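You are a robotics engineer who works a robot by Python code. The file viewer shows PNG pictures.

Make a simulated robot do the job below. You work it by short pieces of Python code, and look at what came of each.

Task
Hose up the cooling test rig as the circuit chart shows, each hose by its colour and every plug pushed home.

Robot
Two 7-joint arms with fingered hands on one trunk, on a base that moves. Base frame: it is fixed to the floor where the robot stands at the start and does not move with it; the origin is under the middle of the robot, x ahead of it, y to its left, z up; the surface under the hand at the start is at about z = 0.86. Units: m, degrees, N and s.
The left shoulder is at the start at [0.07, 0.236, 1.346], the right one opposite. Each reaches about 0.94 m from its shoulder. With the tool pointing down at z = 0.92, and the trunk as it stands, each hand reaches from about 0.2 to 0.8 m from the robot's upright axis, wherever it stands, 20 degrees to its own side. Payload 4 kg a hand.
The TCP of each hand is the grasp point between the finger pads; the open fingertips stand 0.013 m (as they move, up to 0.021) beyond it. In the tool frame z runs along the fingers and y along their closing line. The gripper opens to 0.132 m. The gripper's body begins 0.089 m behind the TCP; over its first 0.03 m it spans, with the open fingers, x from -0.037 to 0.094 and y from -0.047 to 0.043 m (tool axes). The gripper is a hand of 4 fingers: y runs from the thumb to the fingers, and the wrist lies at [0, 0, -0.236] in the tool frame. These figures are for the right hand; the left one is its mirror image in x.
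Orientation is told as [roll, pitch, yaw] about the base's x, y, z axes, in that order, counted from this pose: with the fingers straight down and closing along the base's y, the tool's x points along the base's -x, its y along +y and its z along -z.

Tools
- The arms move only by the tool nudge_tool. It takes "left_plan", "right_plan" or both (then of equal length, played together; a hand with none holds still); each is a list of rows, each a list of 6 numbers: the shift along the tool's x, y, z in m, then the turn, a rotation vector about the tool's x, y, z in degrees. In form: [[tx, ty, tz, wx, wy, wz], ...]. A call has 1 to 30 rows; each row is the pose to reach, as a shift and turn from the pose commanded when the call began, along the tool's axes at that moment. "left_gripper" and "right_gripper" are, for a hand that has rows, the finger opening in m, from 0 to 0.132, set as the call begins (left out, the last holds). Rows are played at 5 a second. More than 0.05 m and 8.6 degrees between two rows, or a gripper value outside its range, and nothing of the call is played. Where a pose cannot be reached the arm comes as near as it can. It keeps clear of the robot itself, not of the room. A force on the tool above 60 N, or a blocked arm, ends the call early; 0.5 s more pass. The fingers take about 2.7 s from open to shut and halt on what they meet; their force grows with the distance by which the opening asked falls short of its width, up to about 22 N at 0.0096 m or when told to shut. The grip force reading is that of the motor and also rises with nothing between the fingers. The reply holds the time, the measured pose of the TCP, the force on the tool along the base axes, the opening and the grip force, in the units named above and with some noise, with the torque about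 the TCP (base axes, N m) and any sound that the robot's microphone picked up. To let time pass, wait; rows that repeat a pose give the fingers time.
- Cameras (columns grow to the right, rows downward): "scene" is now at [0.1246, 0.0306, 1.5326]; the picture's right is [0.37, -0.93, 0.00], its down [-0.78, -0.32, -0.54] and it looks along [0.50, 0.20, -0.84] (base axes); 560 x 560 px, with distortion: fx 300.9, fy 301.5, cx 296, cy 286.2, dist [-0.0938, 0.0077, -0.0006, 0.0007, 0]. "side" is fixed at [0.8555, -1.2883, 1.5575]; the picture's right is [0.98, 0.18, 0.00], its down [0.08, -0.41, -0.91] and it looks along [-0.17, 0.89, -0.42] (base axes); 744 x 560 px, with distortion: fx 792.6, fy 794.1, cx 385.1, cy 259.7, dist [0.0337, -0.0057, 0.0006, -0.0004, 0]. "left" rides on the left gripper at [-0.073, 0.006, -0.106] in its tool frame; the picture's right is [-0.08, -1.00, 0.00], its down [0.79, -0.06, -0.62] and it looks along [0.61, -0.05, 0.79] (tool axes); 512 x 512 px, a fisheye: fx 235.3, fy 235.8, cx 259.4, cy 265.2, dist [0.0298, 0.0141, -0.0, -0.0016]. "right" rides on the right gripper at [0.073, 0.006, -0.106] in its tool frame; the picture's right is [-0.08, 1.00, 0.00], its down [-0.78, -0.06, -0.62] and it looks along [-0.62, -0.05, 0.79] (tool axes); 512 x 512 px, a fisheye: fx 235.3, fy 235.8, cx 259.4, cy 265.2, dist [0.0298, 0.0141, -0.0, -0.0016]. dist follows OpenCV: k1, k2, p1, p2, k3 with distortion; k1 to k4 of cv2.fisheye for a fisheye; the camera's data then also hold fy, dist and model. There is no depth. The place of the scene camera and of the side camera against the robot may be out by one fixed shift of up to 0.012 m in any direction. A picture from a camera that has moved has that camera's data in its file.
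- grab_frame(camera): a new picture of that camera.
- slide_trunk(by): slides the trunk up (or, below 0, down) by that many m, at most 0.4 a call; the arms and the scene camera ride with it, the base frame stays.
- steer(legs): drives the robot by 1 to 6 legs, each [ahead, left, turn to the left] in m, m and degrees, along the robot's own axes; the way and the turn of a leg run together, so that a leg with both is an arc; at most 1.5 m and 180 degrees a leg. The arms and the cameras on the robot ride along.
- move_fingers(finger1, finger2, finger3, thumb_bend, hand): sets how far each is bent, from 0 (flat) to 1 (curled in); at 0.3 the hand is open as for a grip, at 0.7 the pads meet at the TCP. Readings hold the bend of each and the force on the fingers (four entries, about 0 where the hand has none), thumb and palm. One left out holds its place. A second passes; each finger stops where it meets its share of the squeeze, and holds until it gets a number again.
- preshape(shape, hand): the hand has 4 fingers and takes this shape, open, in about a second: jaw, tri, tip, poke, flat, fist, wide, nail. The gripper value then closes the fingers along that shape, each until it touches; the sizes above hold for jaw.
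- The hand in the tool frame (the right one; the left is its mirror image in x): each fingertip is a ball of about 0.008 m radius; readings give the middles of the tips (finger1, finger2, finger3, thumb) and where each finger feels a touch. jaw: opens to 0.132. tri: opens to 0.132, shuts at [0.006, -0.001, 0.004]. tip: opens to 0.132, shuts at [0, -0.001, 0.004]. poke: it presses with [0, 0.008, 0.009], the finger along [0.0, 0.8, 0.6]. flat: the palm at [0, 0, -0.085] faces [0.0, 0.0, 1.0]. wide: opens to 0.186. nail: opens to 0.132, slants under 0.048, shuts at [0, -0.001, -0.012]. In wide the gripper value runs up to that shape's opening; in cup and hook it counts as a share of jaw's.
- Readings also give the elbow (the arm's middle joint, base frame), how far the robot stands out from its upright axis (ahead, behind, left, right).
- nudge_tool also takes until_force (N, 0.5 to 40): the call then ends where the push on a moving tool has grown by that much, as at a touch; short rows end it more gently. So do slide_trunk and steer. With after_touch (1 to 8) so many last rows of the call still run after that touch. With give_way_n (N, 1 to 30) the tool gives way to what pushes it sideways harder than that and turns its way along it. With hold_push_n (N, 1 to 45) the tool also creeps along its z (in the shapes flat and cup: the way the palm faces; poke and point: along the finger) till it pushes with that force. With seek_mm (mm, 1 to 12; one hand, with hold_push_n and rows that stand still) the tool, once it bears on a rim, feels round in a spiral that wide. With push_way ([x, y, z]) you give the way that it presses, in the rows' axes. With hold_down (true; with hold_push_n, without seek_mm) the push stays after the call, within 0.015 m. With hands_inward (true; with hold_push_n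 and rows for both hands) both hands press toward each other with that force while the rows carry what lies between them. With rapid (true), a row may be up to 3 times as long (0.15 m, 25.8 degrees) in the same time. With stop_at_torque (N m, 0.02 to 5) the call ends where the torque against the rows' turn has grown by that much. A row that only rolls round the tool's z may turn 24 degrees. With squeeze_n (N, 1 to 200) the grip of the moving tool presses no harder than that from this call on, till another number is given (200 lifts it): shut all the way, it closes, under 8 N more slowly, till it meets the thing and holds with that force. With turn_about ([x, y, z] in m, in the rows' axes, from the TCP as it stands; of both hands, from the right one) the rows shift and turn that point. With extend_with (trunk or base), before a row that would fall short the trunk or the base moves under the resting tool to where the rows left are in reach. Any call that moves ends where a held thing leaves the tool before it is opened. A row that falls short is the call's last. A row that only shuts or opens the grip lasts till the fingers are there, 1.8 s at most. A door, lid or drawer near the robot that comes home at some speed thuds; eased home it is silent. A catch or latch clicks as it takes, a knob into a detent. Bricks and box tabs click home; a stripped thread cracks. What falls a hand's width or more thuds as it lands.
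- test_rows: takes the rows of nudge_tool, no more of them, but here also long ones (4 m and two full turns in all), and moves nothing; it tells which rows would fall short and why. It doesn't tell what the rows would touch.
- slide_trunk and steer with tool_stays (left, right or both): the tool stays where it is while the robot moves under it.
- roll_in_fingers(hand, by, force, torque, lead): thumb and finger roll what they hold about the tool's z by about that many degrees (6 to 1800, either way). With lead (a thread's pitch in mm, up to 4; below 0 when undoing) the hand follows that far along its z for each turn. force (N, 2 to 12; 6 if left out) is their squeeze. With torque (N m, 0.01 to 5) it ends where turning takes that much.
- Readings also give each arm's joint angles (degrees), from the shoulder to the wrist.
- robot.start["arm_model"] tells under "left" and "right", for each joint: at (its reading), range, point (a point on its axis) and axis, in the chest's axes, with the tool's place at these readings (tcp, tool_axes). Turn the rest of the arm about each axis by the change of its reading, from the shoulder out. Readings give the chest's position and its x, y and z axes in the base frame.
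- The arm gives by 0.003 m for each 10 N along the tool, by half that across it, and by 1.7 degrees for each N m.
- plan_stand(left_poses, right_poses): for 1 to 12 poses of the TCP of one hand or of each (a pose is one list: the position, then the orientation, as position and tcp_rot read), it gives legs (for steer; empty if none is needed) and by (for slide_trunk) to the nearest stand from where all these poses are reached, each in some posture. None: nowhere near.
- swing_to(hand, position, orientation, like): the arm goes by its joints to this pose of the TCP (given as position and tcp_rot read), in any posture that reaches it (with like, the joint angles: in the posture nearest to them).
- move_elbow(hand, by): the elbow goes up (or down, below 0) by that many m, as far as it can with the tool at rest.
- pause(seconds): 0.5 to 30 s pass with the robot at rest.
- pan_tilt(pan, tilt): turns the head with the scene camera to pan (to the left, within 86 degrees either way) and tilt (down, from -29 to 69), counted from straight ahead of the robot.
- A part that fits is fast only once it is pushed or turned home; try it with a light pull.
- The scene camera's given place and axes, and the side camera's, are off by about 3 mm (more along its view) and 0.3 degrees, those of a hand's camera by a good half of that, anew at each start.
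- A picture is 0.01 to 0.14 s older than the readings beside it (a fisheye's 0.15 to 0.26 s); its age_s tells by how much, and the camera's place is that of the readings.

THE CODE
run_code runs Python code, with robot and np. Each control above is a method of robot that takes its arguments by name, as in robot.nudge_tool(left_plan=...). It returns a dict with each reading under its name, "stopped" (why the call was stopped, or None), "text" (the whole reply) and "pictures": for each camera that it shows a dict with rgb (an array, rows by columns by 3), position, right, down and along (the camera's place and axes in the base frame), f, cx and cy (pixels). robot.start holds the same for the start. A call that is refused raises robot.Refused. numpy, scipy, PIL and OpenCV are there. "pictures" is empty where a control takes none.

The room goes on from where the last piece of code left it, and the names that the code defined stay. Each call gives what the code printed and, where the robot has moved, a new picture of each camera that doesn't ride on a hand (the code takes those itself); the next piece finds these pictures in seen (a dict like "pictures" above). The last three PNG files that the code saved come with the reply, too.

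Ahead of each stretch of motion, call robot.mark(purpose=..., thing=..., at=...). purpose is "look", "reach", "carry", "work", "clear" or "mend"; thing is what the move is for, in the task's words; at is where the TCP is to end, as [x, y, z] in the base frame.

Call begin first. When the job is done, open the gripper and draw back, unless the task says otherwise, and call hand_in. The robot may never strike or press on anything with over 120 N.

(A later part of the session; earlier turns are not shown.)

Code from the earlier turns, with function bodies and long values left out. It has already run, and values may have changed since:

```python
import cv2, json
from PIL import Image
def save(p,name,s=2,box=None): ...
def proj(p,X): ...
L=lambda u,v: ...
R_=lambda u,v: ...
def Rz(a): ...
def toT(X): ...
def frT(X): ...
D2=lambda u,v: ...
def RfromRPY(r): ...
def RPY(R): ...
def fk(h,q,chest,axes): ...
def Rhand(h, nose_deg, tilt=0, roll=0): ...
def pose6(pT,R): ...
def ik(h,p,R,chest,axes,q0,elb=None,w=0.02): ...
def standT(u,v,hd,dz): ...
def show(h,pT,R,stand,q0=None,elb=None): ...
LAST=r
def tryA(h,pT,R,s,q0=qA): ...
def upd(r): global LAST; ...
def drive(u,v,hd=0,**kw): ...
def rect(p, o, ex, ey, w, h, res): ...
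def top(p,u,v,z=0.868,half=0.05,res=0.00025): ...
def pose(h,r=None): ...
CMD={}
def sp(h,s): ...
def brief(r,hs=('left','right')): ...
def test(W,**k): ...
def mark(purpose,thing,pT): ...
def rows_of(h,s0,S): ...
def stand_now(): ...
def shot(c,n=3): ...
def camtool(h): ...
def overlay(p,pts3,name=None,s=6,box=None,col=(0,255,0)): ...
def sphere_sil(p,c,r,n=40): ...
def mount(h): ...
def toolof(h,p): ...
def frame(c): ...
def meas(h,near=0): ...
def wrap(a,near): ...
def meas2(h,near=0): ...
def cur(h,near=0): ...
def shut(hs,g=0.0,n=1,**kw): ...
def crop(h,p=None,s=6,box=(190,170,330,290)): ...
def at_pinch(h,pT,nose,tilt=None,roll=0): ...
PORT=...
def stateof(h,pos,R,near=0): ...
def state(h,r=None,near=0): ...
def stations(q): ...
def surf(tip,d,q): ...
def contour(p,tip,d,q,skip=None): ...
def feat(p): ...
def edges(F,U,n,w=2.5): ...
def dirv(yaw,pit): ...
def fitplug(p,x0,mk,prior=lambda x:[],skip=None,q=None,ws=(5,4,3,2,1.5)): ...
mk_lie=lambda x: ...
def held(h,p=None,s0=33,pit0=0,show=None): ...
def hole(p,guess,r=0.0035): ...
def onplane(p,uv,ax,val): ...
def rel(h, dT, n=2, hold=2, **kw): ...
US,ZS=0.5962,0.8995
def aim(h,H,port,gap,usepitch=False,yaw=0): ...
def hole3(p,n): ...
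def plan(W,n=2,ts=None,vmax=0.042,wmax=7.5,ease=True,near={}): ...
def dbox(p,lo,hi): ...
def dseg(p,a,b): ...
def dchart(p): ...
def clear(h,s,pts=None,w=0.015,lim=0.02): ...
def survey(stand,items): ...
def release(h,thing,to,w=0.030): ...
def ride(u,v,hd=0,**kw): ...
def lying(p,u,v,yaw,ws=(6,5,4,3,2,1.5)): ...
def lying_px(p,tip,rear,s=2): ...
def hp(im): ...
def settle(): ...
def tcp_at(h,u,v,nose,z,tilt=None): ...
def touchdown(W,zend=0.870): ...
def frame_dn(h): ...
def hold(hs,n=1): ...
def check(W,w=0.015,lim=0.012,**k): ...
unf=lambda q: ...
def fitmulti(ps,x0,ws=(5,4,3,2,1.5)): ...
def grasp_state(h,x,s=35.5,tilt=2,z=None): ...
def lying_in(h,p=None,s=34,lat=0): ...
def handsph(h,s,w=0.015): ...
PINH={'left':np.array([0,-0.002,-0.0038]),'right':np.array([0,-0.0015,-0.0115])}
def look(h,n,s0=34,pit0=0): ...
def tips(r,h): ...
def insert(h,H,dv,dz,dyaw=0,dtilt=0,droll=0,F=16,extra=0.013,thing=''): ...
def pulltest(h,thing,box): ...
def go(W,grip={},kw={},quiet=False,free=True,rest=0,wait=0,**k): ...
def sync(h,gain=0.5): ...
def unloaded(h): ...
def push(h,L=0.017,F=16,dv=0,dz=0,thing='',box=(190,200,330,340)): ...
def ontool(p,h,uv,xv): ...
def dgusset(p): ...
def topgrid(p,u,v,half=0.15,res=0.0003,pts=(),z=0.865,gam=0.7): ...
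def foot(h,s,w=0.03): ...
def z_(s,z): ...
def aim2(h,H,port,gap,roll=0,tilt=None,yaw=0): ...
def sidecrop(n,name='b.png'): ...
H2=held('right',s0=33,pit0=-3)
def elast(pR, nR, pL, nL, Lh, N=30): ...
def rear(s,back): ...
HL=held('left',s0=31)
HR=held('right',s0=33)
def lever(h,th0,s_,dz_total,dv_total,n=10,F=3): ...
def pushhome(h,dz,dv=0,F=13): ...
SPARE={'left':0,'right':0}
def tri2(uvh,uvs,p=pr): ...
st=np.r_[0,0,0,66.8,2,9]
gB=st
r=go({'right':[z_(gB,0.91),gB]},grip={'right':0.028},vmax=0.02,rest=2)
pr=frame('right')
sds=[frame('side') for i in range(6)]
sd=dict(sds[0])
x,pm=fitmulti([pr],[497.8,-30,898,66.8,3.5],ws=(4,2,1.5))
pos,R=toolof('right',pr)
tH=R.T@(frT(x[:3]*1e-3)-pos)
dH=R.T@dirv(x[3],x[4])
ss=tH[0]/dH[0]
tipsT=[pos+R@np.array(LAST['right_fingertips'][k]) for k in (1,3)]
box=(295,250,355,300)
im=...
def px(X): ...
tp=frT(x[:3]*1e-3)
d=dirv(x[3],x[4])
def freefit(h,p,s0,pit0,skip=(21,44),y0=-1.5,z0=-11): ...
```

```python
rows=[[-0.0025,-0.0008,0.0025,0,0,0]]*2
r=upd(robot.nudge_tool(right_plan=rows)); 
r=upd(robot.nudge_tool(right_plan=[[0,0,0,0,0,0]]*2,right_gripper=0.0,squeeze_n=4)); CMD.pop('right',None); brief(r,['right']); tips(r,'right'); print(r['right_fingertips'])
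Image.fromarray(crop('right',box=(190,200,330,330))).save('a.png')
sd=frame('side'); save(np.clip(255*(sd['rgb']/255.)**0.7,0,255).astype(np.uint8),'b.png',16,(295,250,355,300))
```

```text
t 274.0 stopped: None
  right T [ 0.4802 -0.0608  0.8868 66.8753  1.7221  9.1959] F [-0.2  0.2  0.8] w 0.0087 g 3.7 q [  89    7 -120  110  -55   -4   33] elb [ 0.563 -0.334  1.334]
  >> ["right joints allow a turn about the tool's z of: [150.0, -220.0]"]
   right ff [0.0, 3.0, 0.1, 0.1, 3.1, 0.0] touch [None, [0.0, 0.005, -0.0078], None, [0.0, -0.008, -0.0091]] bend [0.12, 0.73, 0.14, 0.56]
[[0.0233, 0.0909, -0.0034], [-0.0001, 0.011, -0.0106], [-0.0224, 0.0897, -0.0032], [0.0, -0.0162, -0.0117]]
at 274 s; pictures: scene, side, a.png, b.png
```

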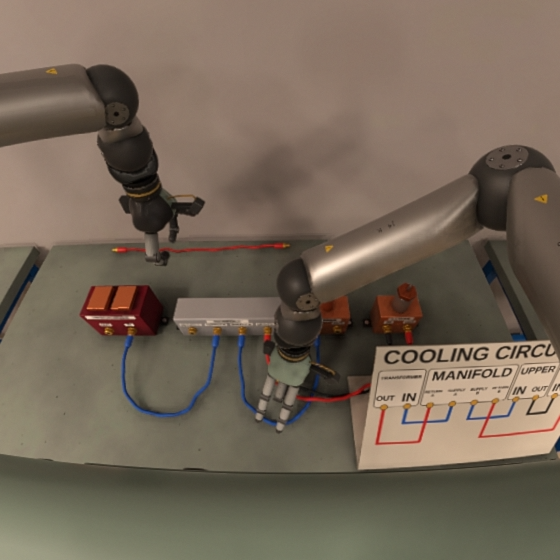

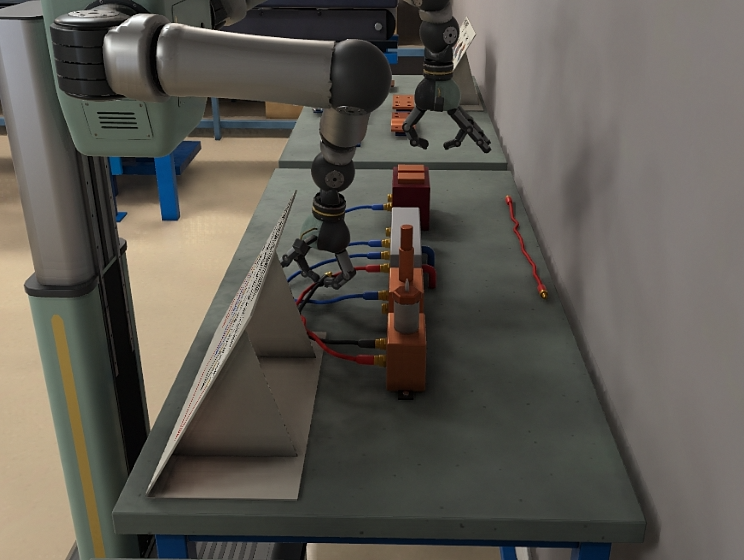

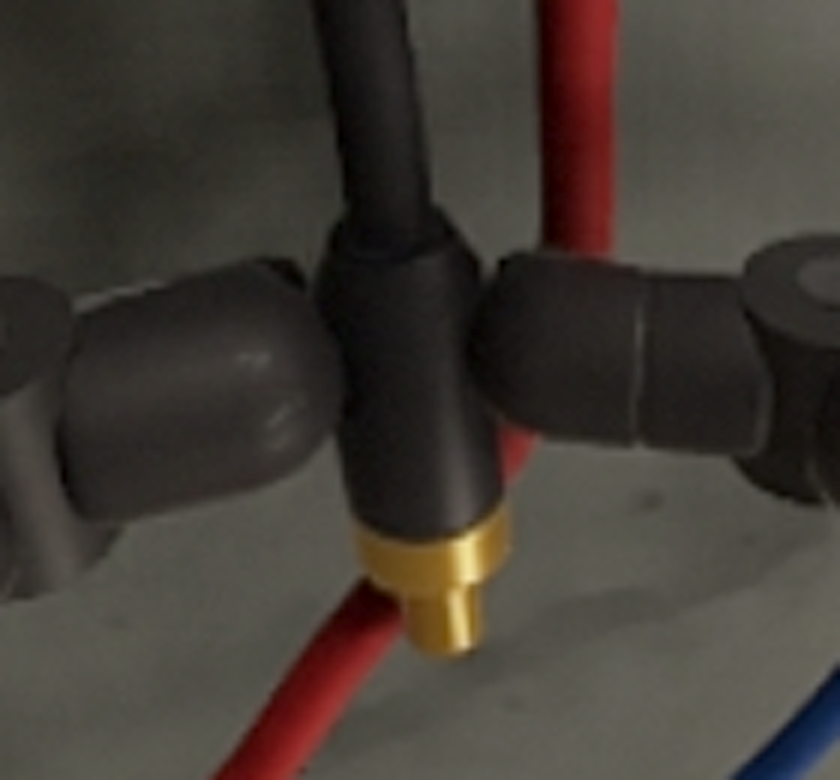

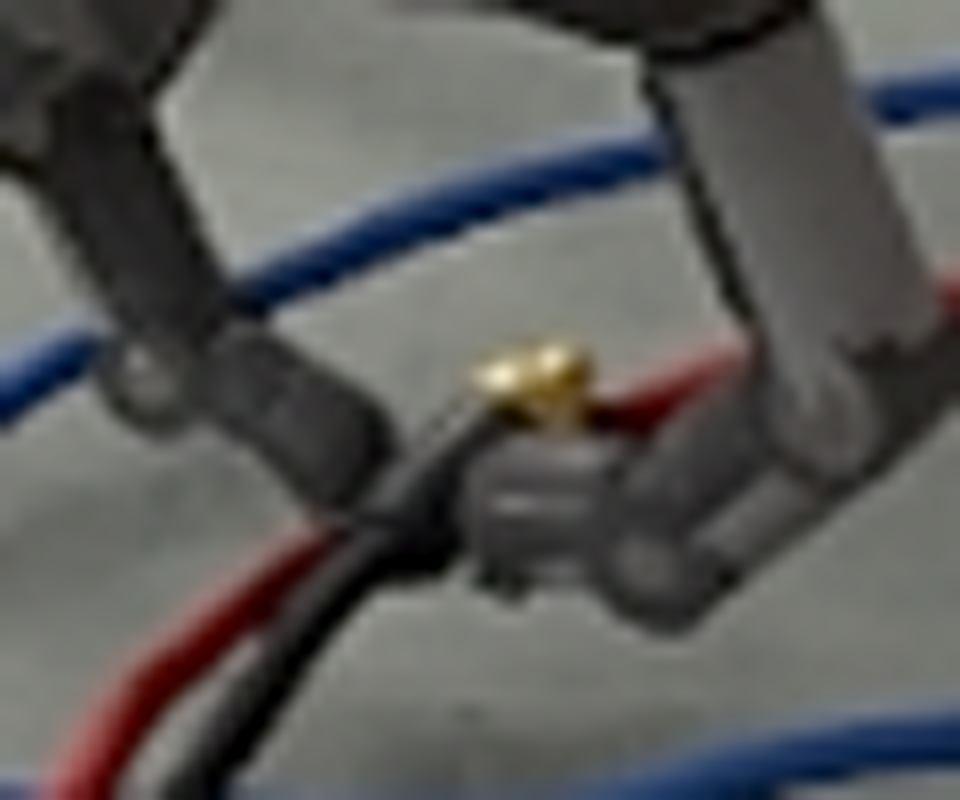

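```python
r=upd(robot.nudge_tool(right_plan=[[0,0,0,0,0,0]],right_gripper=0.024))
r=upd(robot.nudge_tool(right_plan=[[-0.0003,0,0.0025,0,0,0],[-0.0005,0,0.005,0,0,0],[-0.0005,0,0.005,0,0,0]])); tips(r,'right')
print(freefit('right',frame('right'),37,3,skip=None,z0=-11))
r=upd(robot.nudge_tool(right_plan=[[0,0,0,0,0,0]]*2,right_gripper=0.0,squeeze_n=4)); CMD.pop('right',None); brief(r,['right']); tips(r,'right'); print(r['right_fingertips'])
Image.fromarray(crop('right',box=(190,200,330,330))).save('a.png')
sd=frame('side'); save(np.clip(255*(sd['rgb']/255.)**0.7,0,255).astype(np.uint8),'b.png',16,(295,250,355,300))
```

```text
right ff [0.0, 0.0, 0.0, 0.1, 0.0, 0.0] touch None bend [0.04, 0.68, 0.0, 0.52]
(array([ 35.3,  68.7,   2. ,  -1.2, -13.8]), np.float64(0.38))
t 278.3 stopped: None
  right T [ 0.4791 -0.0603  0.8789 66.8753  1.7221  9.1959] F [ 0.3  0.5 -0.4] w 0.0096 g 3.6 q [  88    6 -120  110  -55   -5   33] elb [ 0.563 -0.332  1.329]
  >> ["right joints allow a turn about the tool's z of: [150.0, -220.0]"]
   right ff [0.0, 4.7, 0.0, 0.0, 4.5, 0.0] touch [None, [0.0004, 0.0052, -0.0118], None, [0.0001, -0.0088, -0.0119]] bend [0.11, 0.73, 0.11, 0.55]
[[0.0231, 0.0915, -0.0038], [-0.0003, 0.0113, -0.0108], [-0.0234, 0.093, -0.0041], [0.0, -0.0167, -0.0122]]
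at 278 s; pictures: scene, side, a.png, b.png
```

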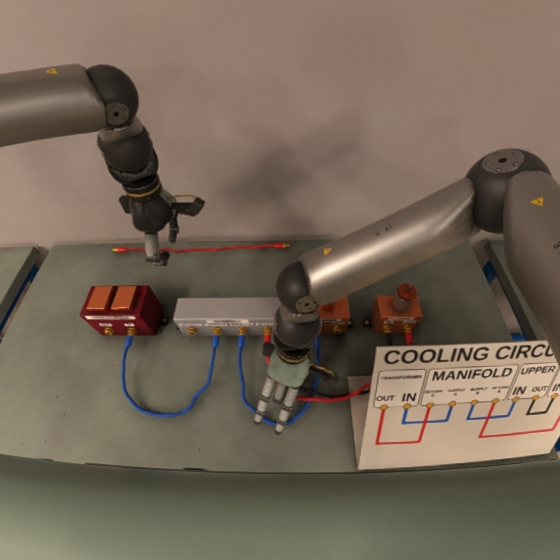

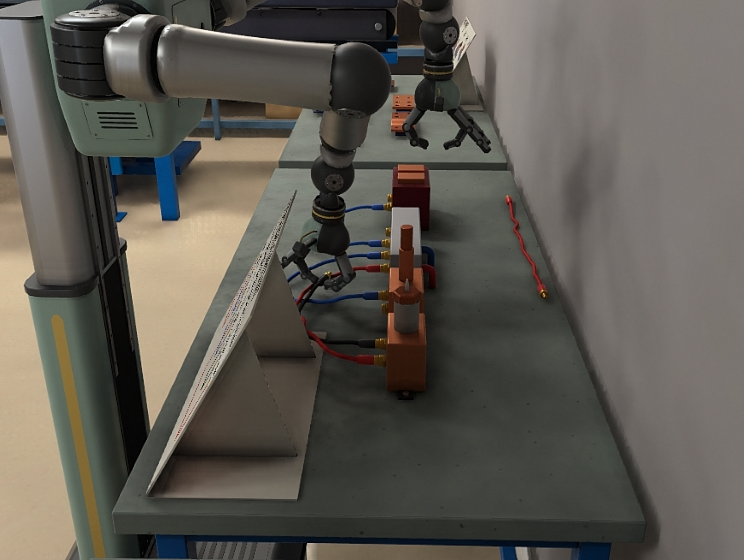

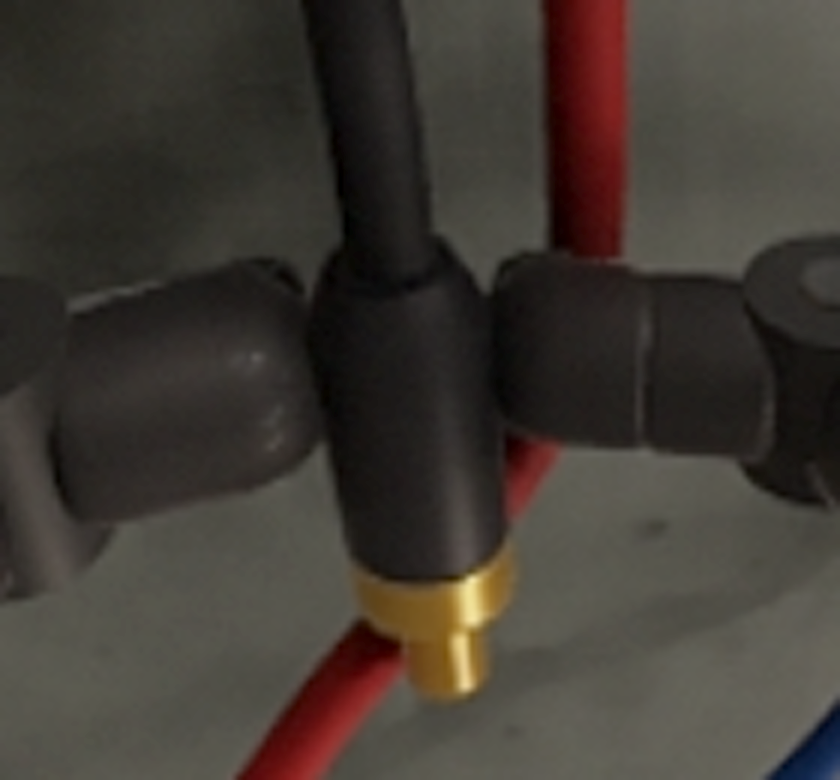

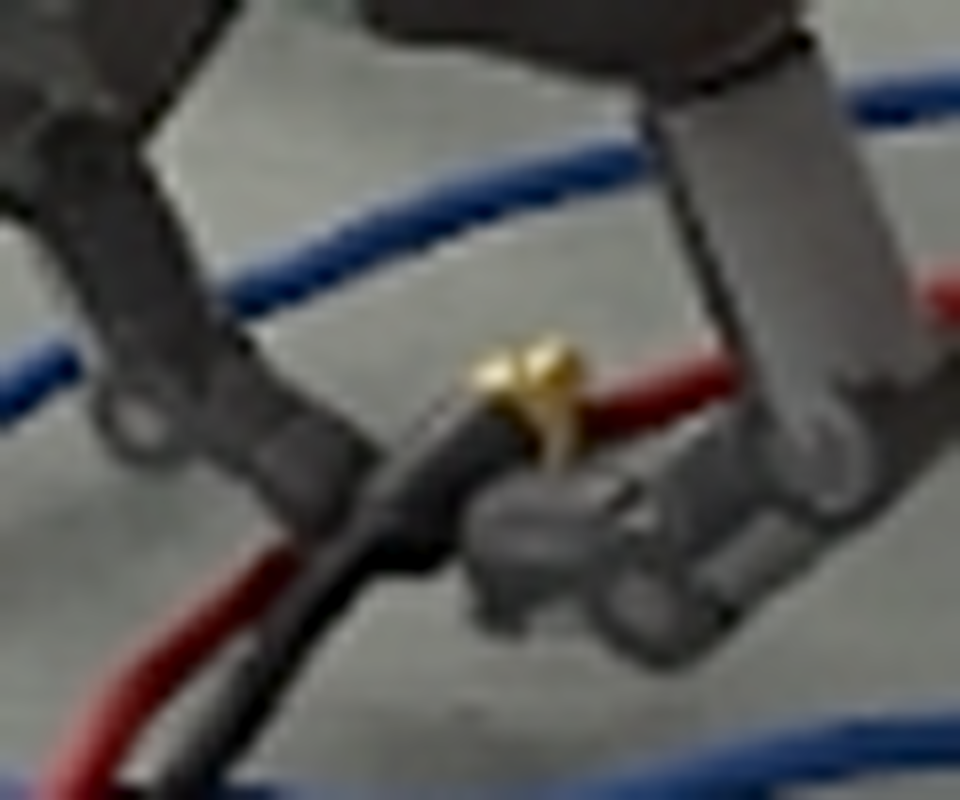

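```python
PINH['right']=np.array([0,-0.0015,-0.012]); SPARE['right']=0.26
def look2(h,n,s0=35,pit0=0):
    p=frame_dn(h); sds=[frame('side') for i in range(2)]
    H=held(h,p,s0=s0,pit0=pit0); X=hole3(p,n); H['hole']=X; print('hole',X,'hole-tip (mm)',((X-H['tip'])*1e3).round(1))
    c=proj(p,frT(H['tip'])).round().astype(int); H['box']=(c[0]-70,c[1]-90,c[0]+70,c[1]+50)
    overlay(p,np.vstack([H['pts'],frT(X)]),'a.png',box=H['box'])
    uv=proj(sds[0],frT(PORT[n])).round().astype(int); box=(uv[0]-45,uv[1]-28,uv[0]+15,uv[1]+22)
    im=cv2.resize(np.mean([s['rgb'][box[1]:box[3],box[0]:box[2]] for s in sds],0),None,fx=14,fy=14,interpolation=cv2.INTER_CUBIC)
    Image.fromarray(np.clip(255*(np.clip(im,0,255)/255.)**0.65,0,255).astype(np.uint8)).save('b.png'); return H
st=np.r_[0,0,0,-3,2,9]; R=Rhand('right',*st[3:]); st[:3]=np.array([US+0.001-0.010-0.0365,-0.179,ZS+0.0005])-toT(R@PINH['right']); aR=st; print(aR.round(4))
cr=cur('right',66); CMD['right']=cr.copy()
W={'right':[[cr[0]+0.002,cr[1]-0.002,0.90,64,2,9],[0.505,-0.085,0.918,45,2,9],[0.535,-0.135,0.920,19,2,9],[0.548,-0.172,0.908,2,2,9],aR]}
check(W,vmax=0.025,lim=0.01)
mark('carry','black hose plug to UPPER OUT',aR)
r=upd(robot.nudge_tool(right_plan=[[0,0,0,0,0,0]]*4,right_gripper=0.0,squeeze_n=200)); tips(r,'right')
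if min(r['right_finger forces'][1],r['right_finger forces'][4])>9 and r['right_touch'][1][2]<-0.0095:
    r=go(W,vmax=0.025,rest=2); tips(r,'right')
    H=look2('right','U2',s0=36,pit0=2)
```

```text
[ 0  0  0 -3  2  9]
97 rows
   right 43 [ 0.507 -0.167  0.764 -1.171  2.     9.   ] ikerr 0.0 {'chart': (0.009, 34)}
   right 44 [ 0.503 -0.166  0.753 -1.282  2.     9.   ] ikerr 0.0 {'chart': (0.004, 34)}
   right 45 [ 0.498 -0.165  0.742 -1.388  2.     9.   ] ikerr 0.0 {'chart': (0.0, 34)}
   right 46 [ 0.492 -0.164  0.731 -1.49   2.     9.   ] ikerr 0.0 {'chart': (-0.005, 33)}
   right 47 [ 0.487 -0.163  0.72  -1.588  2.     9.   ] ikerr 0.0 {'chart': (-0.01, 33)}
   right 48 [ 0.481 -0.162  0.708 -1.681  2.     9.   ] ikerr 0.0 {'chart': (-0.013, 33)}
   right 49 [ 0.475 -0.161  0.695 -1.77   2.     9.   ] ikerr 0.0 {'chart': (-0.02, 32), 'gusset': (0.007, 35)}
   right 50 [ 0.469 -0.159  0.683 -1.856  2.     9.   ] ikerr 0.0 {'chart': (-0.025, 32), 'gusset': (-0.001, 35)}
   right 51 [ 0.462 -0.158  0.67  -1.937  2.     9.   ] ikerr 0.0 {'chart': (-0.027, 32), 'gusset': (-0.01, 35)}
   right 52 [ 0.455 -0.156  0.657 -2.014  2.     9.   ] ikerr 0.0 {'chart': (-0.035, 31), 'gusset': (-0.019, 35)}
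   right 53 [ 0.448 -0.154  0.643 -2.088  2.     9.   ] ikerr 0.0 {'chart': (-0.041, 31), 'gusset': (-0.028, 35)}
   right 54 [ 0.44  -0.152  0.629 -2.158  2.     9.   ] ikerr 0.0 {'chart': (-0.043, 29), 'gusset': (-0.034, 35)}
   right 55 [ 0.433 -0.15   0.615 -2.224  2.     9.   ] ikerr 0.0 {'chart': (-0.055, 29), 'gusset': (-0.036, 34)}
   right 56 [ 0.424 -0.148  0.601 -2.287  2.     9.   ] ikerr 0.0 {'chart': (-0.062, 29), 'gusset': (-0.041, 34)}
   right 57 [ 0.416 -0.146  0.586 -2.346  2.     9.   ] ikerr 0.0 {'chart': (-0.06, 29), 'gusset': (-0.046, 34)}
   right 58 [ 0.407 -0.144  0.571 -2.402  2.     9.   ] ikerr 0.0 {'chart': (-0.058, 29), 'gusset': (-0.047, 34)}
   right 59 [ 0.398 -0.141  0.555 -2.455  2.     9.   ] ikerr 0.0 {'chart': (-0.055, 29), 'gusset': (-0.041, 34)}
   right 60 [ 0.388 -0.138  0.539 -2.505  2.     9.   ] ikerr 0.0 {'chart': (-0.053, 31), 'gusset': (-0.043, 33)}
   right 61 [ 0.378 -0.135  0.523 -2.552  2.     9.   ] ikerr 0.0 {'chart': (-0.053, 31), 'gusset': (-0.051, 33)}
   right 62 [ 0.368 -0.132  0.507 -2.595  2.     9.   ] ikerr 0.0 {'chart': (-0.047, 32), 'gusset': (-0.043, 33)}
   right 63 [ 0.357 -0.129  0.49  -2.636  2.     9.   ] ikerr 0.0 {'chart': (-0.051, 32), 'gusset': (-0.033, 33)}
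   right 64 [ 0.346 -0.126  0.473 -2.674  2.     9.   ] ikerr 0.0 {'chart': (-0.046, 33), 'gusset': (-0.022, 33)}
   right 65 [ 0.335 -0.122  0.455 -2.71   2.     9.   ] ikerr 0.0 {'chart': (-0.042, 33), 'gusset': (0.009, 34)}
   right 66 [ 0.323 -0.119  0.437 -2.743  2.     9.   ] ikerr 0.001 {'chart': (-0.03, 34)}
   right 67 [ 0.311 -0.115  0.419 -2.773  2.     9.   ] ikerr 0.018 {'chart': (-0.02, 34)}
   right 68 [ 0.299 -0.111  0.4   -2.801  2.     9.   ] ikerr 0.035 {'chart': (-0.009, 34)}
   right 69 [ 0.286 -0.107  0.382 -2.827  2.     9.   ] ikerr 0.053 {'chart': (0.008, 34)}
   right 70 [ 0.273 -0.102  0.362 -2.85   2.     9.   ] ikerr 0.072 {}
   right 71 [ 0.259 -0.098  0.343 -2.872  2.     9.   ] ikerr 0.091 {}
   right 72 [ 0.245 -0.093  0.323 -2.891  2.     9.   ] ikerr 0.111 {}
   right 73 [ 0.231 -0.088  0.303 -2.908  2.     9.   ] ikerr 0.132 {}
   right 74 [ 0.216 -0.083  0.282 -2.924  2.     9.   ] ikerr 0.153 {}
   right 75 [ 0.201 -0.077  0.261 -2.938  2.     9.   ] ikerr 0.175 {}
   right 76 [ 0.185 -0.072  0.24  -2.95   2.     9.   ] ikerr 0.197 {}
   right 77 [ 0.17  -0.066  0.218 -2.96   2.     9.   ] ikerr 0.22 {}
   right 78 [ 0.154 -0.06   0.197 -2.969  2.     9.   ] ikerr 0.243 {}
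   right 79 [ 0.139 -0.054  0.177 -2.976  2.     9.   ] ikerr 0.265 {}
   right 80 [ 0.124 -0.049  0.158 -2.982  2.     9.   ] ikerr 0.286 {}
   right 81 [ 0.11  -0.043  0.14  -2.986  2.     9.   ] ikerr 0.306 {}
   right 82 [ 0.097 -0.038  0.122 -2.99   2.     9.   ] ikerr 0.325 {}
   right 83 [ 0.084 -0.033  0.106 -2.993  2.     9.   ] ikerr 0.343 {}
   right 84 [ 0.072 -0.029  0.091 -2.995  2.     9.   ] ikerr 0.36 {}
   right 85 [ 0.061 -0.024  0.077 -2.996  2.     9.   ] ikerr 0.376 {}
   right 86 [ 0.051 -0.02   0.064 -2.998  2.     9.   ] ikerr 0.391 {}
   right 87 [ 0.041 -0.017  0.052 -2.998  2.     9.   ] ikerr 0.405 {}
   right 88 [ 0.033 -0.013  0.041 -2.999  2.     9.   ] ikerr 0.417 {}
   right 89 [ 0.025 -0.01   0.031 -2.999  2.     9.   ] ikerr 0.428 {}
   right 90 [ 0.019 -0.008  0.023 -3.     2.     9.   ] ikerr 0.437 {}
   right 91 [ 0.013 -0.005  0.016 -3.     2.     9.   ] ikerr 0.445 {}
   right 92 [ 0.008 -0.003  0.01  -3.     2.     9.   ] ikerr 0.452 {}
   right 93 [ 0.005 -0.002  0.006 -3.     2.     9.   ] ikerr 0.457 {}
   right 94 [ 0.002 -0.001  0.003 -3.     2.     9.   ] ikerr 0.461 {}
   right 95 [ 0.001 -0.     0.001 -3.     2.     9.   ] ikerr 0.463 {}
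   right 96 [ 0. -0.  0. -3.  2.  9.] ikerr 0.464 {}
97 rows: right hand would fall short: row 21, 22, 23, 24, 25, 26, 27, 28, 29, 30 (row 21: the arm is stretched; short by 0.005 m and 0.0 degrees; no clear posture reaches the last pose from here; with extend_with the robot looks for a place from which the rows are in reach)
right fingertips at the last pose, as now bent (base frame): [[-0.027, 0.088, 0.016], [0.004, 0.009, 0.011], [0.018, 0.093, 0.017], [0.007, -0.018, 0.007]]
   right ff [0.1, 19.5, 0.0, 0.1, 19.4, 0.1] touch [None, [0.0001, 0.0051, -0.012], None, [0.0003, -0.0091, -0.0125]] bend [0.14, 0.74, 0.22, 0.56]
t 288.0 stopped: stopped in row 13 (right hand): the force on the tool passed its limit at 62 N (the readings are from after the stop); the commanded pose is now the measured one
  right T [ 0.5422 -0.1743  0.8564  0.2728  3.5465  9.2825] F [-0.9 -1.   5.7] w 0.0085 g 22.0 q [  82   31 -120  114  -51  -22   76] elb [ 0.522 -0.474  1.302]
  >> ["right joints allow a turn about the tool's z of: [100.0, -260.0]", 'stops so far: 1, the hardest at 62 N', 'stopped in row 13 (right hand): the force on the tool passed its limit at 62 N (the readings are from after the stop); the commanded pose is now the measured one']
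   right ff [0.0, 24.1, 0.8, 0.0, 21.0, 0.0] touch [None, [0.0, 0.0063, -0.0111], [-0.023, 0.0775, 0.0098], [-0.0003, -0.0057, -0.0175]] bend [0.15, 0.73, 0.25, 0.94]
right s,yaw,pitch,dy,dz [33.21  2.76  2.65  2.58 -0.05] rms 0.68 tipT [ 0.5727 -0.1726  0.8719] hand [ 0.5403 -0.1734  0.8583  0.1528  3.4646  9.2216]
hole [ 0.5978 -0.1789  0.9034] hole-tip (mm) [25.1 -6.3 31.5]
at 288 s; hardest force stop 62 N; pictures: scene, side, a.png, b.png
```

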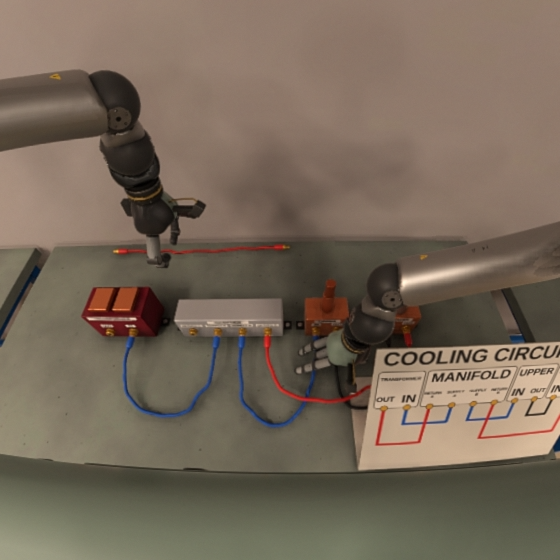

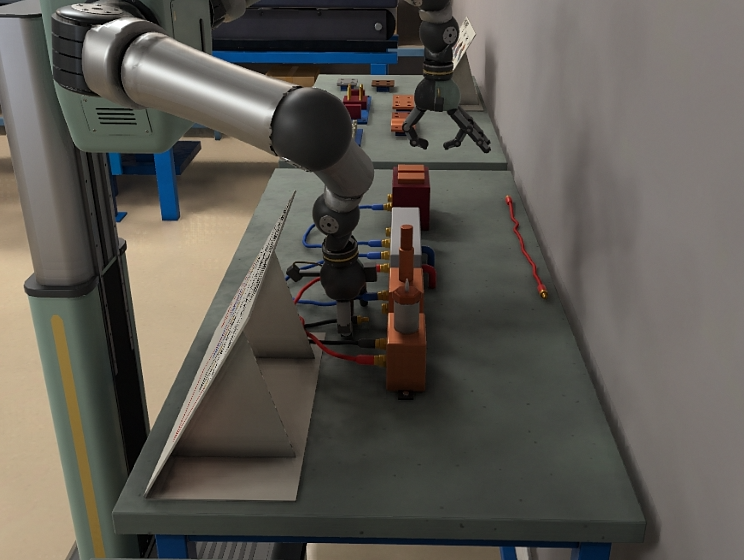

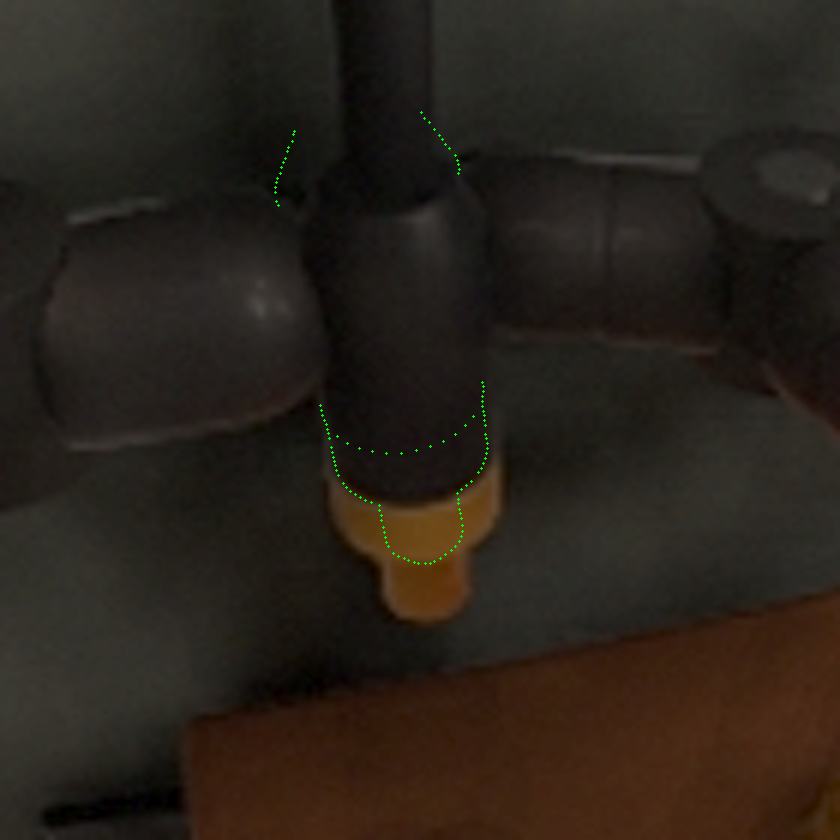

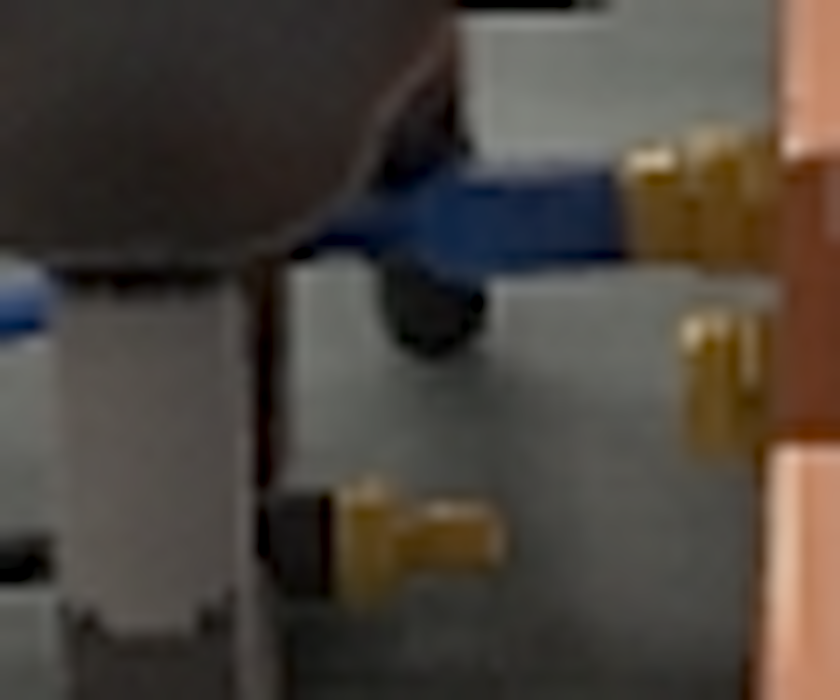

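```python
pr=frame('right'); sd=frame('side'); sc=frame('scene')
save(np.clip(255*(pr['rgb']/255.)**0.7,0,255).astype(np.uint8),'a.png',2); save(np.clip(255*(sd['rgb']/255.)**0.75,0,255).astype(np.uint8),'b.png',7,(240,220,400,400)); save(sc,'c.png',5,(220,300,440,470))
print(LAST['text'])
```

```text
time_s: 288.0
left_position: [0.6631, 0.2867, 1.0791]
left_tcp_rot: [0.0, 1.9, -85.1]
left_wrist_force: [0.9, 0.0, 0.6]
left_moment: [0.02, -0.04, -0.01]
left_grip_width: 0.0295
left_gripper_force: 0.0
left_shape: nail
left_bend: [0.01, 0.66, 0.01, 0.5]
left_finger forces: [0.1, 0.0, 0.0, 0.0, 0.0, 0.2]
left_fingertips: [[-0.0235, 0.1036, -0.0125], [0.0002, 0.0229, -0.0111], [0.0228, 0.1031, -0.013], [0.0005, -0.0253, -0.0123]]
left_joint angles: [114.1, 39.9, -120.4, 98.8, -74.4, 14.6, 142.4]
left_elbow: [0.4286, 0.427, 1.4637]
right_position: [0.5628, -0.0873, 0.8564]
right_tcp_rot: [9.3, -3.5, 8.7]
right_wrist_force: [-0.7, -1.1, 5.7]
right_moment: [0.19, -0.1, 0.09]
right_grip_width: 0.0085
right_gripper_force: 22.0
right_shape: nail
right_bend: [0.15, 0.73, 0.25, 0.94]
right_finger forces: [0.0, 24.1, 0.8, 0.0, 21.0, 0.0]
right_fingertips: [[0.0228, 0.0885, -0.0015], [-0.0006, 0.0119, -0.0099], [-0.0234, 0.0787, 0.0033], [0.0002, -0.012, -0.0161]]
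right_touch: [-, [0.0, 0.0063, -0.0111], [-0.023, 0.0775, 0.0098], [-0.0003, -0.0057, -0.0175]]
right_joint angles: [81.6, 31.0, -119.7, 114.5, -50.8, -21.6, 76.0]
right_elbow: [0.5896, -0.3861, 1.3015]
right joints allow a turn about the tool's z of: [100.0, -260.0]
trunk travel left (down, up): [-0.842, 0.098]
robot x, y, heading: [0.1595, -0.0586, 8.4]
stands out: [0.664, 0.288, 0.52, 0.468]
chest position: [0.1612, -0.0558, 1.3618]
chest axes: [[0.9891, 0.1473, -0.0026], [-0.1473, 0.9891, 0.0], [0.0026, 0.0004, 1.0]]
head pan, tilt: [0.0, 55.0]
stops so far: 1, the hardest at 62 N
stopped in row 13 (right hand): the force on the tool passed its limit at 62 N (the readings are from after the stop); the commanded pose is now the measured one
at 288 s; pictures: a.png, b.png, c.png
```

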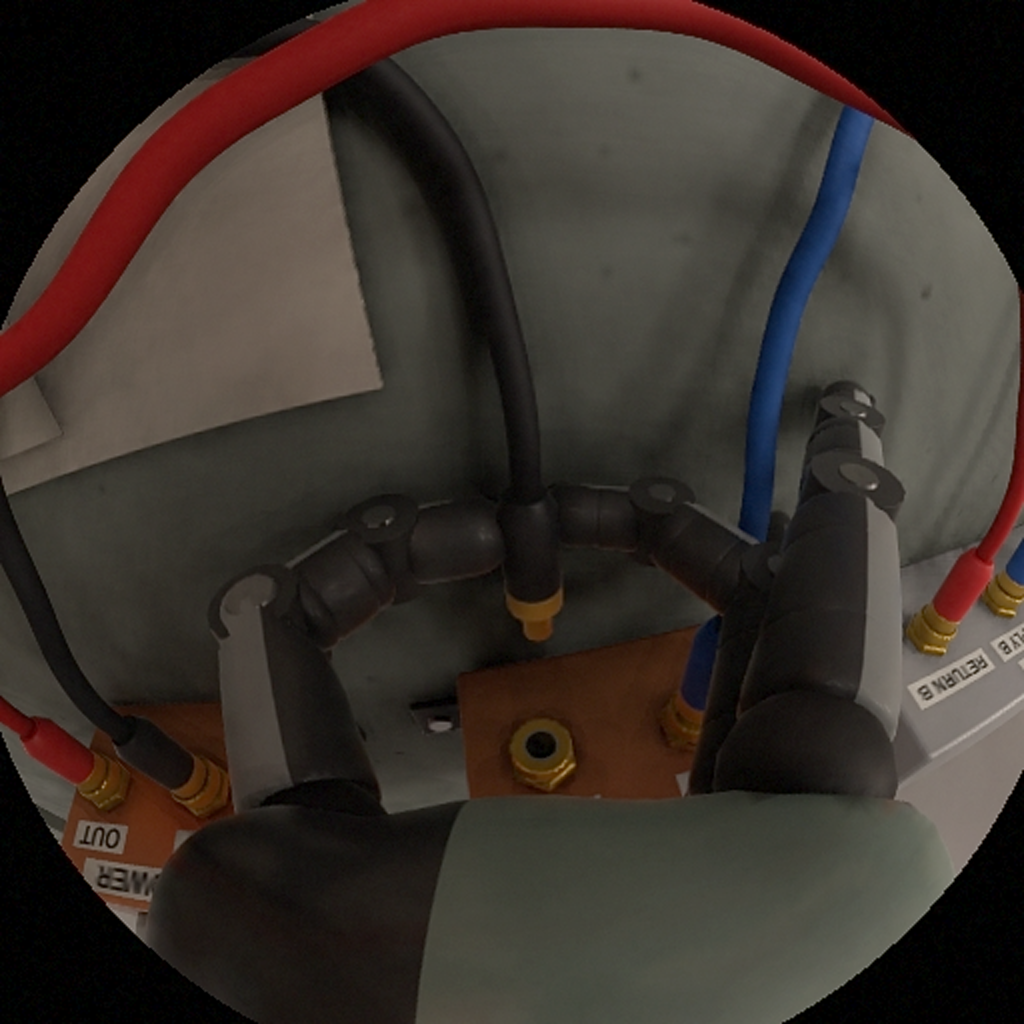

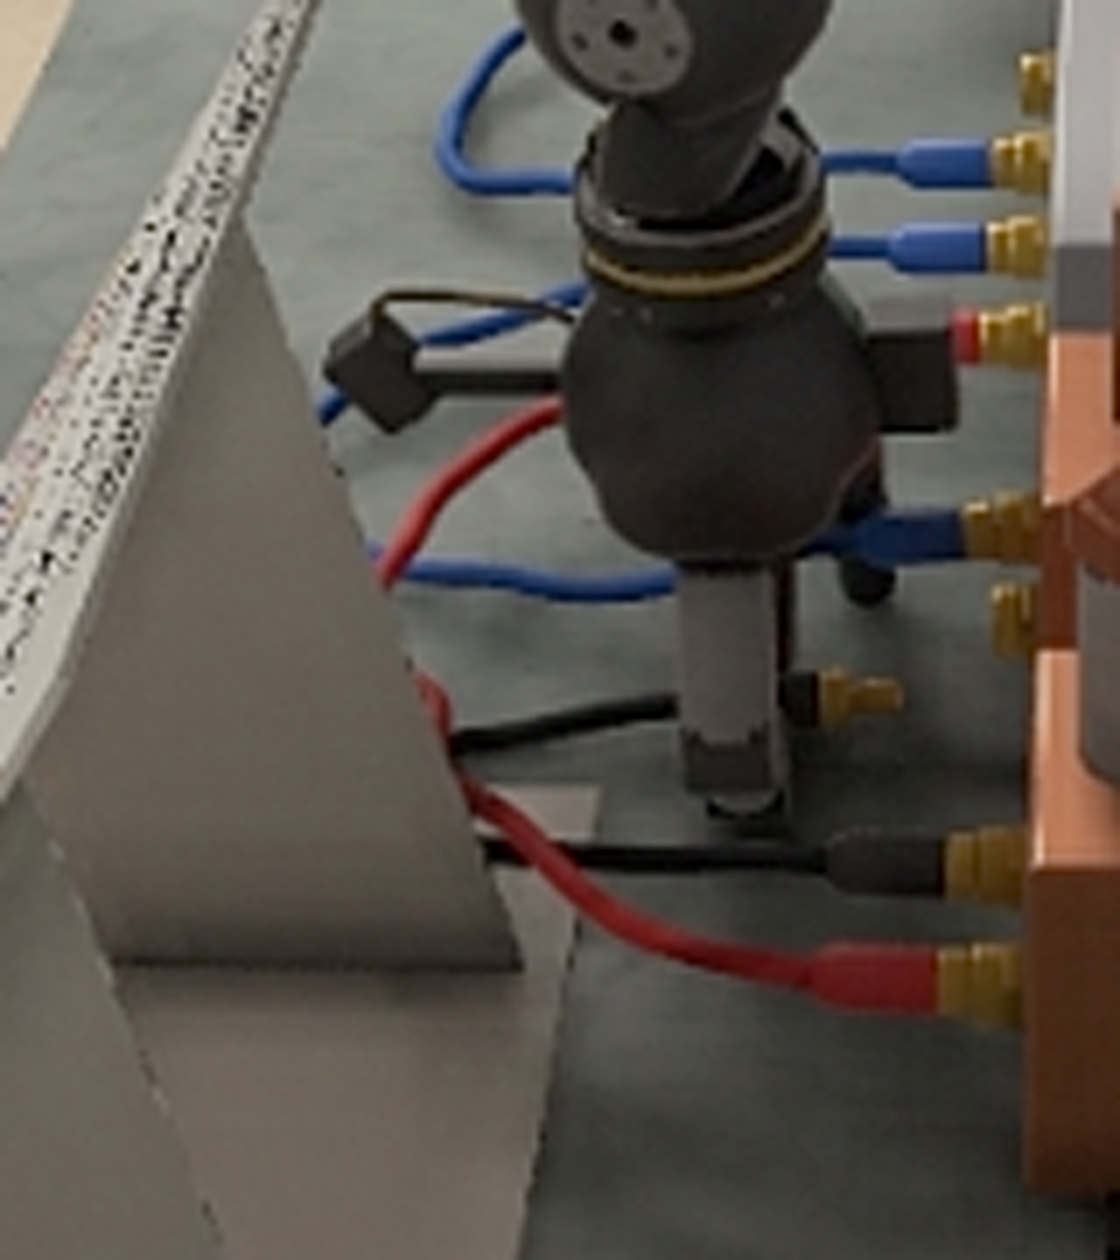

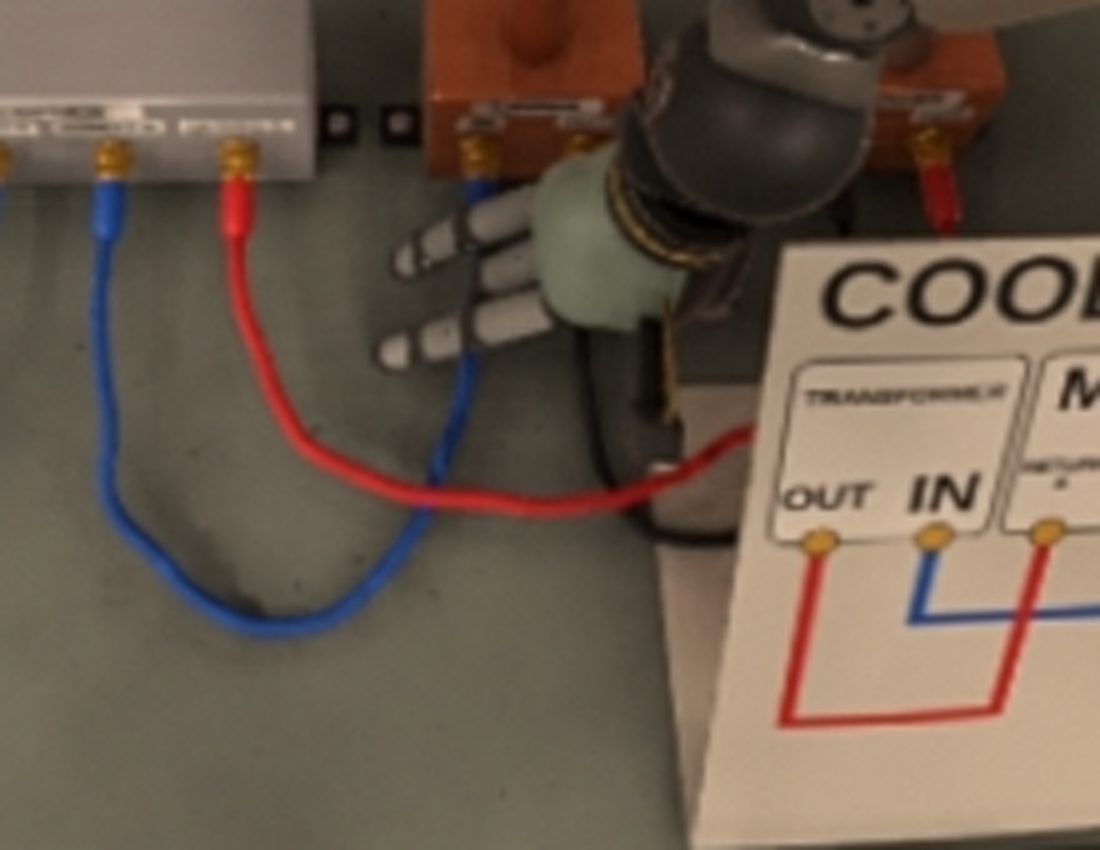

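```python
_go0=go
def go(W,*a,**k):
    for h in W:
        for w in W[h]:
            w=np.array(w,float); assert 0.42<w[0]<0.90 and -0.45<w[1]<0.60 and 0.85<w[2]<1.2,('bad target',h,w)
    return _go0(W,*a,**k)
CMD.pop('right',None); c=cur('right')
aR=np.array([c[0]+0.007,c[1]-0.0035,0.8865,-2.0,2.0,9.0]); print(c.round(4),aR.round(4))
mark('mend','black hose plug up off the bench to UPPER OUT',aR)
r=go({'right':[[c[0]+0.001,c[1]-0.001,0.872,c[3],3.0,9.0],aR]},n=4,rest=2); tips(r,'right'); print(r['right_fingertips'])
PINH['right']=np.array([0,-0.0005,-0.013])
H=look2('right','U2',s0=37.5,pit0=0)
```

```text
[ 0.5411 -0.1737  0.8575  0.2008  3.4974  9.2459] [ 0.5481 -0.1772  0.8865 -2.      2.      9.    ]
t 289.3 stopped: None
  right T [ 0.5491 -0.1774  0.884  -2.3705  1.5175  8.697 ] F [ 0.4  0.6 -0.5] w 0.0075 g 22.7 q [  84   32 -117  116  -55  -18   80] elb [ 0.521 -0.477  1.319]
  >> ["right joints allow a turn about the tool's z of: [100.0, -260.0]", 'stops so far: 1, the hardest at 62 N']
   right ff [0.0, 20.5, 0.0, 0.1, 19.3, 0.0] touch [None, [0.0001, 0.0071, -0.012], None, [-0.0009, -0.0054, -0.016]] bend [0.15, 0.73, 0.26, 0.93]
[[0.0228, 0.0885, -0.0015], [-0.0006, 0.0119, -0.0099], [-0.0223, 0.0776, 0.0038], [0.0002, -0.012, -0.0161]]
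right s,yaw,pitch,dy,dz [38.6   0.18  3.66  1.41  0.09] rms 0.7 tipT [ 0.5863 -0.178   0.9005] hand [ 0.5482 -0.177   0.8851 -2.3119  1.6361  8.6889]
hole [ 0.5978 -0.1792  0.9018] hole-tip (mm) [11.5 -1.2  1.3]
at 289 s; pictures: scene, side, a.png, b.png
```

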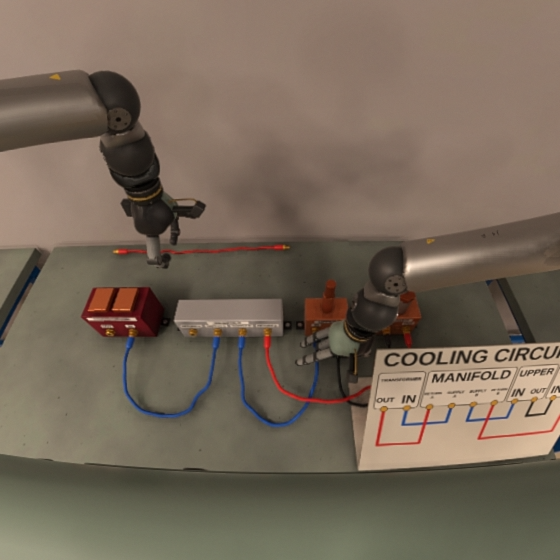

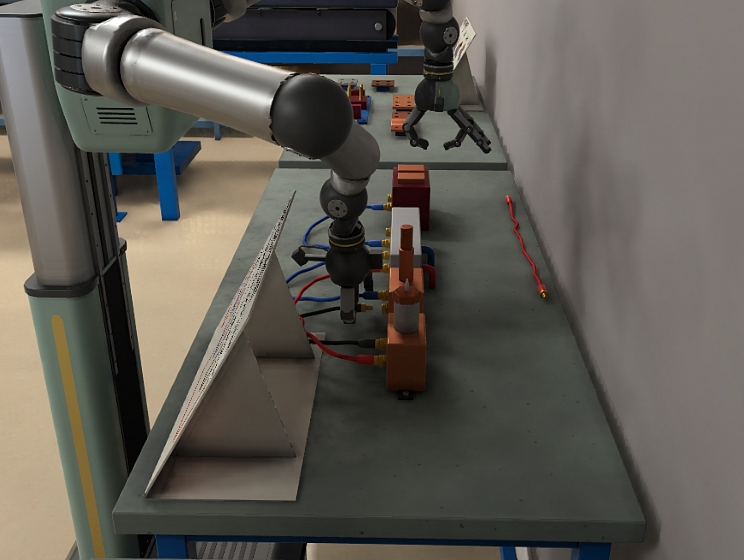

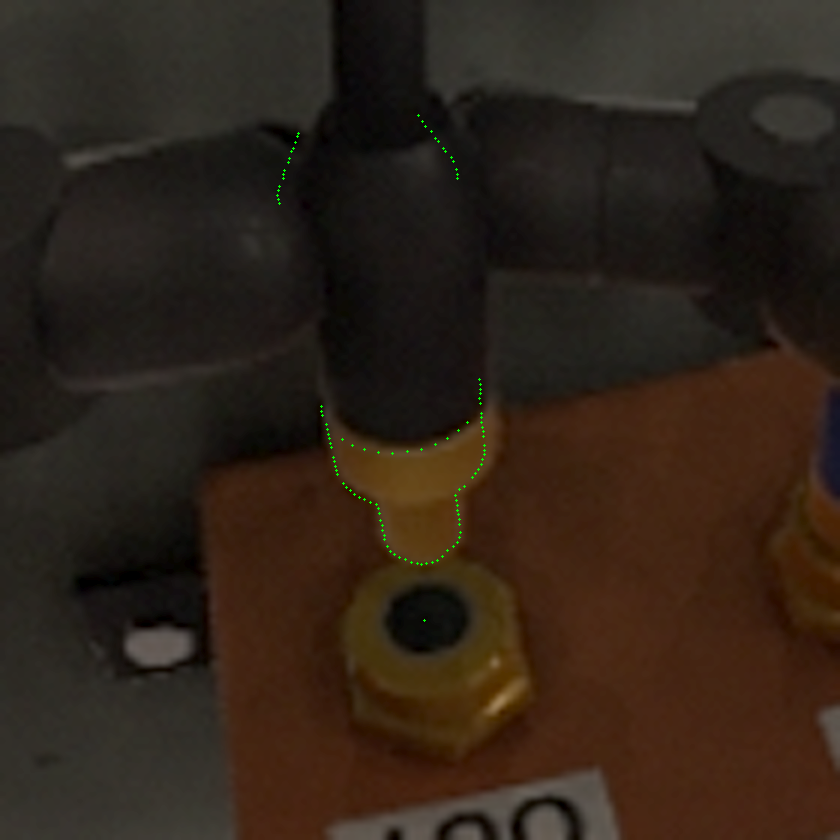

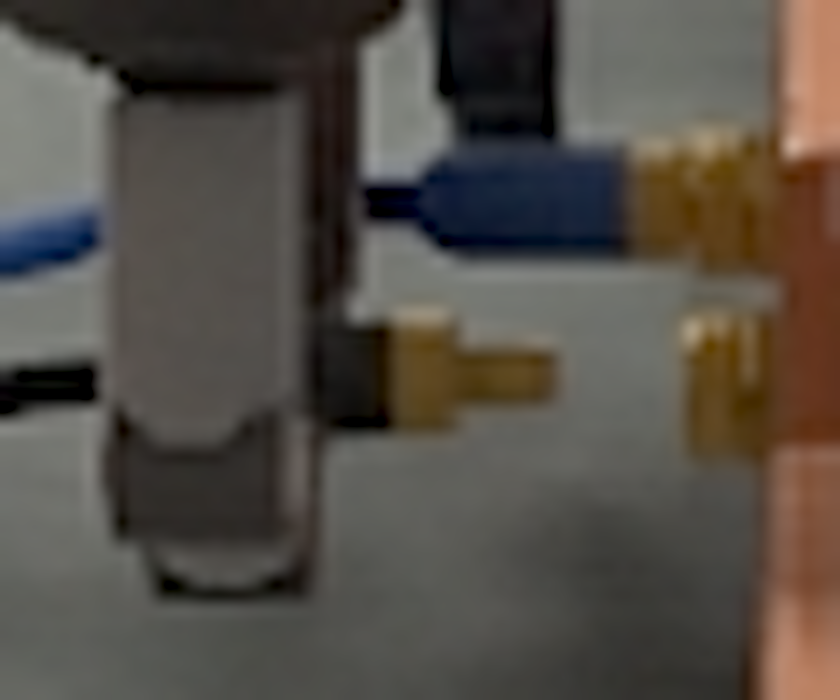

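```python
H['hole'][0]=H['tip'][0]+0.0148
r=insert('right',H,-0.0015,-0.0009,F=17,extra=0.014,thing='black hose plug into UPPER OUT')
sidecrop('U2')
```

```text
t 292.3 stopped: stopped in row 12 (right hand): the force on the tool changed by as much as was asked; the commanded pose now lies on the row's line, as far along as the tool got heard: snap
  right T [ 0.5786 -0.1791  0.8832 -2.0883  1.4159  8.5974] F [-3.7  2.4 -0.3] w 0.0074 g 21.8 q [  86   31 -117  111  -55  -14   78] elb [ 0.522 -0.476  1.324]
  >> ["right joints allow a turn about the tool's z of: [100.0, -260.0]", 'heard: snap', 'stops so far: 1, the hardest at 62 N', "stopped in row 12 (right hand): the force on the tool changed by as much as was asked; the commanded pose now lies on the row's line, as far along as the tool got"]
  depth est (mm) 14.9 hand [ 0.5778 -0.179   0.8836 -2.1461  1.4508  8.5796]
   right ff [0.1, 21.1, 0.0, 0.0, 19.0, 0.0] touch [None, [-0.0001, 0.0075, -0.0128], None, [-0.0004, -0.0063, -0.0162]] bend [0.15, 0.73, 0.26, 0.93]
at 292 s; pictures: scene, side, a.png, b.png
```

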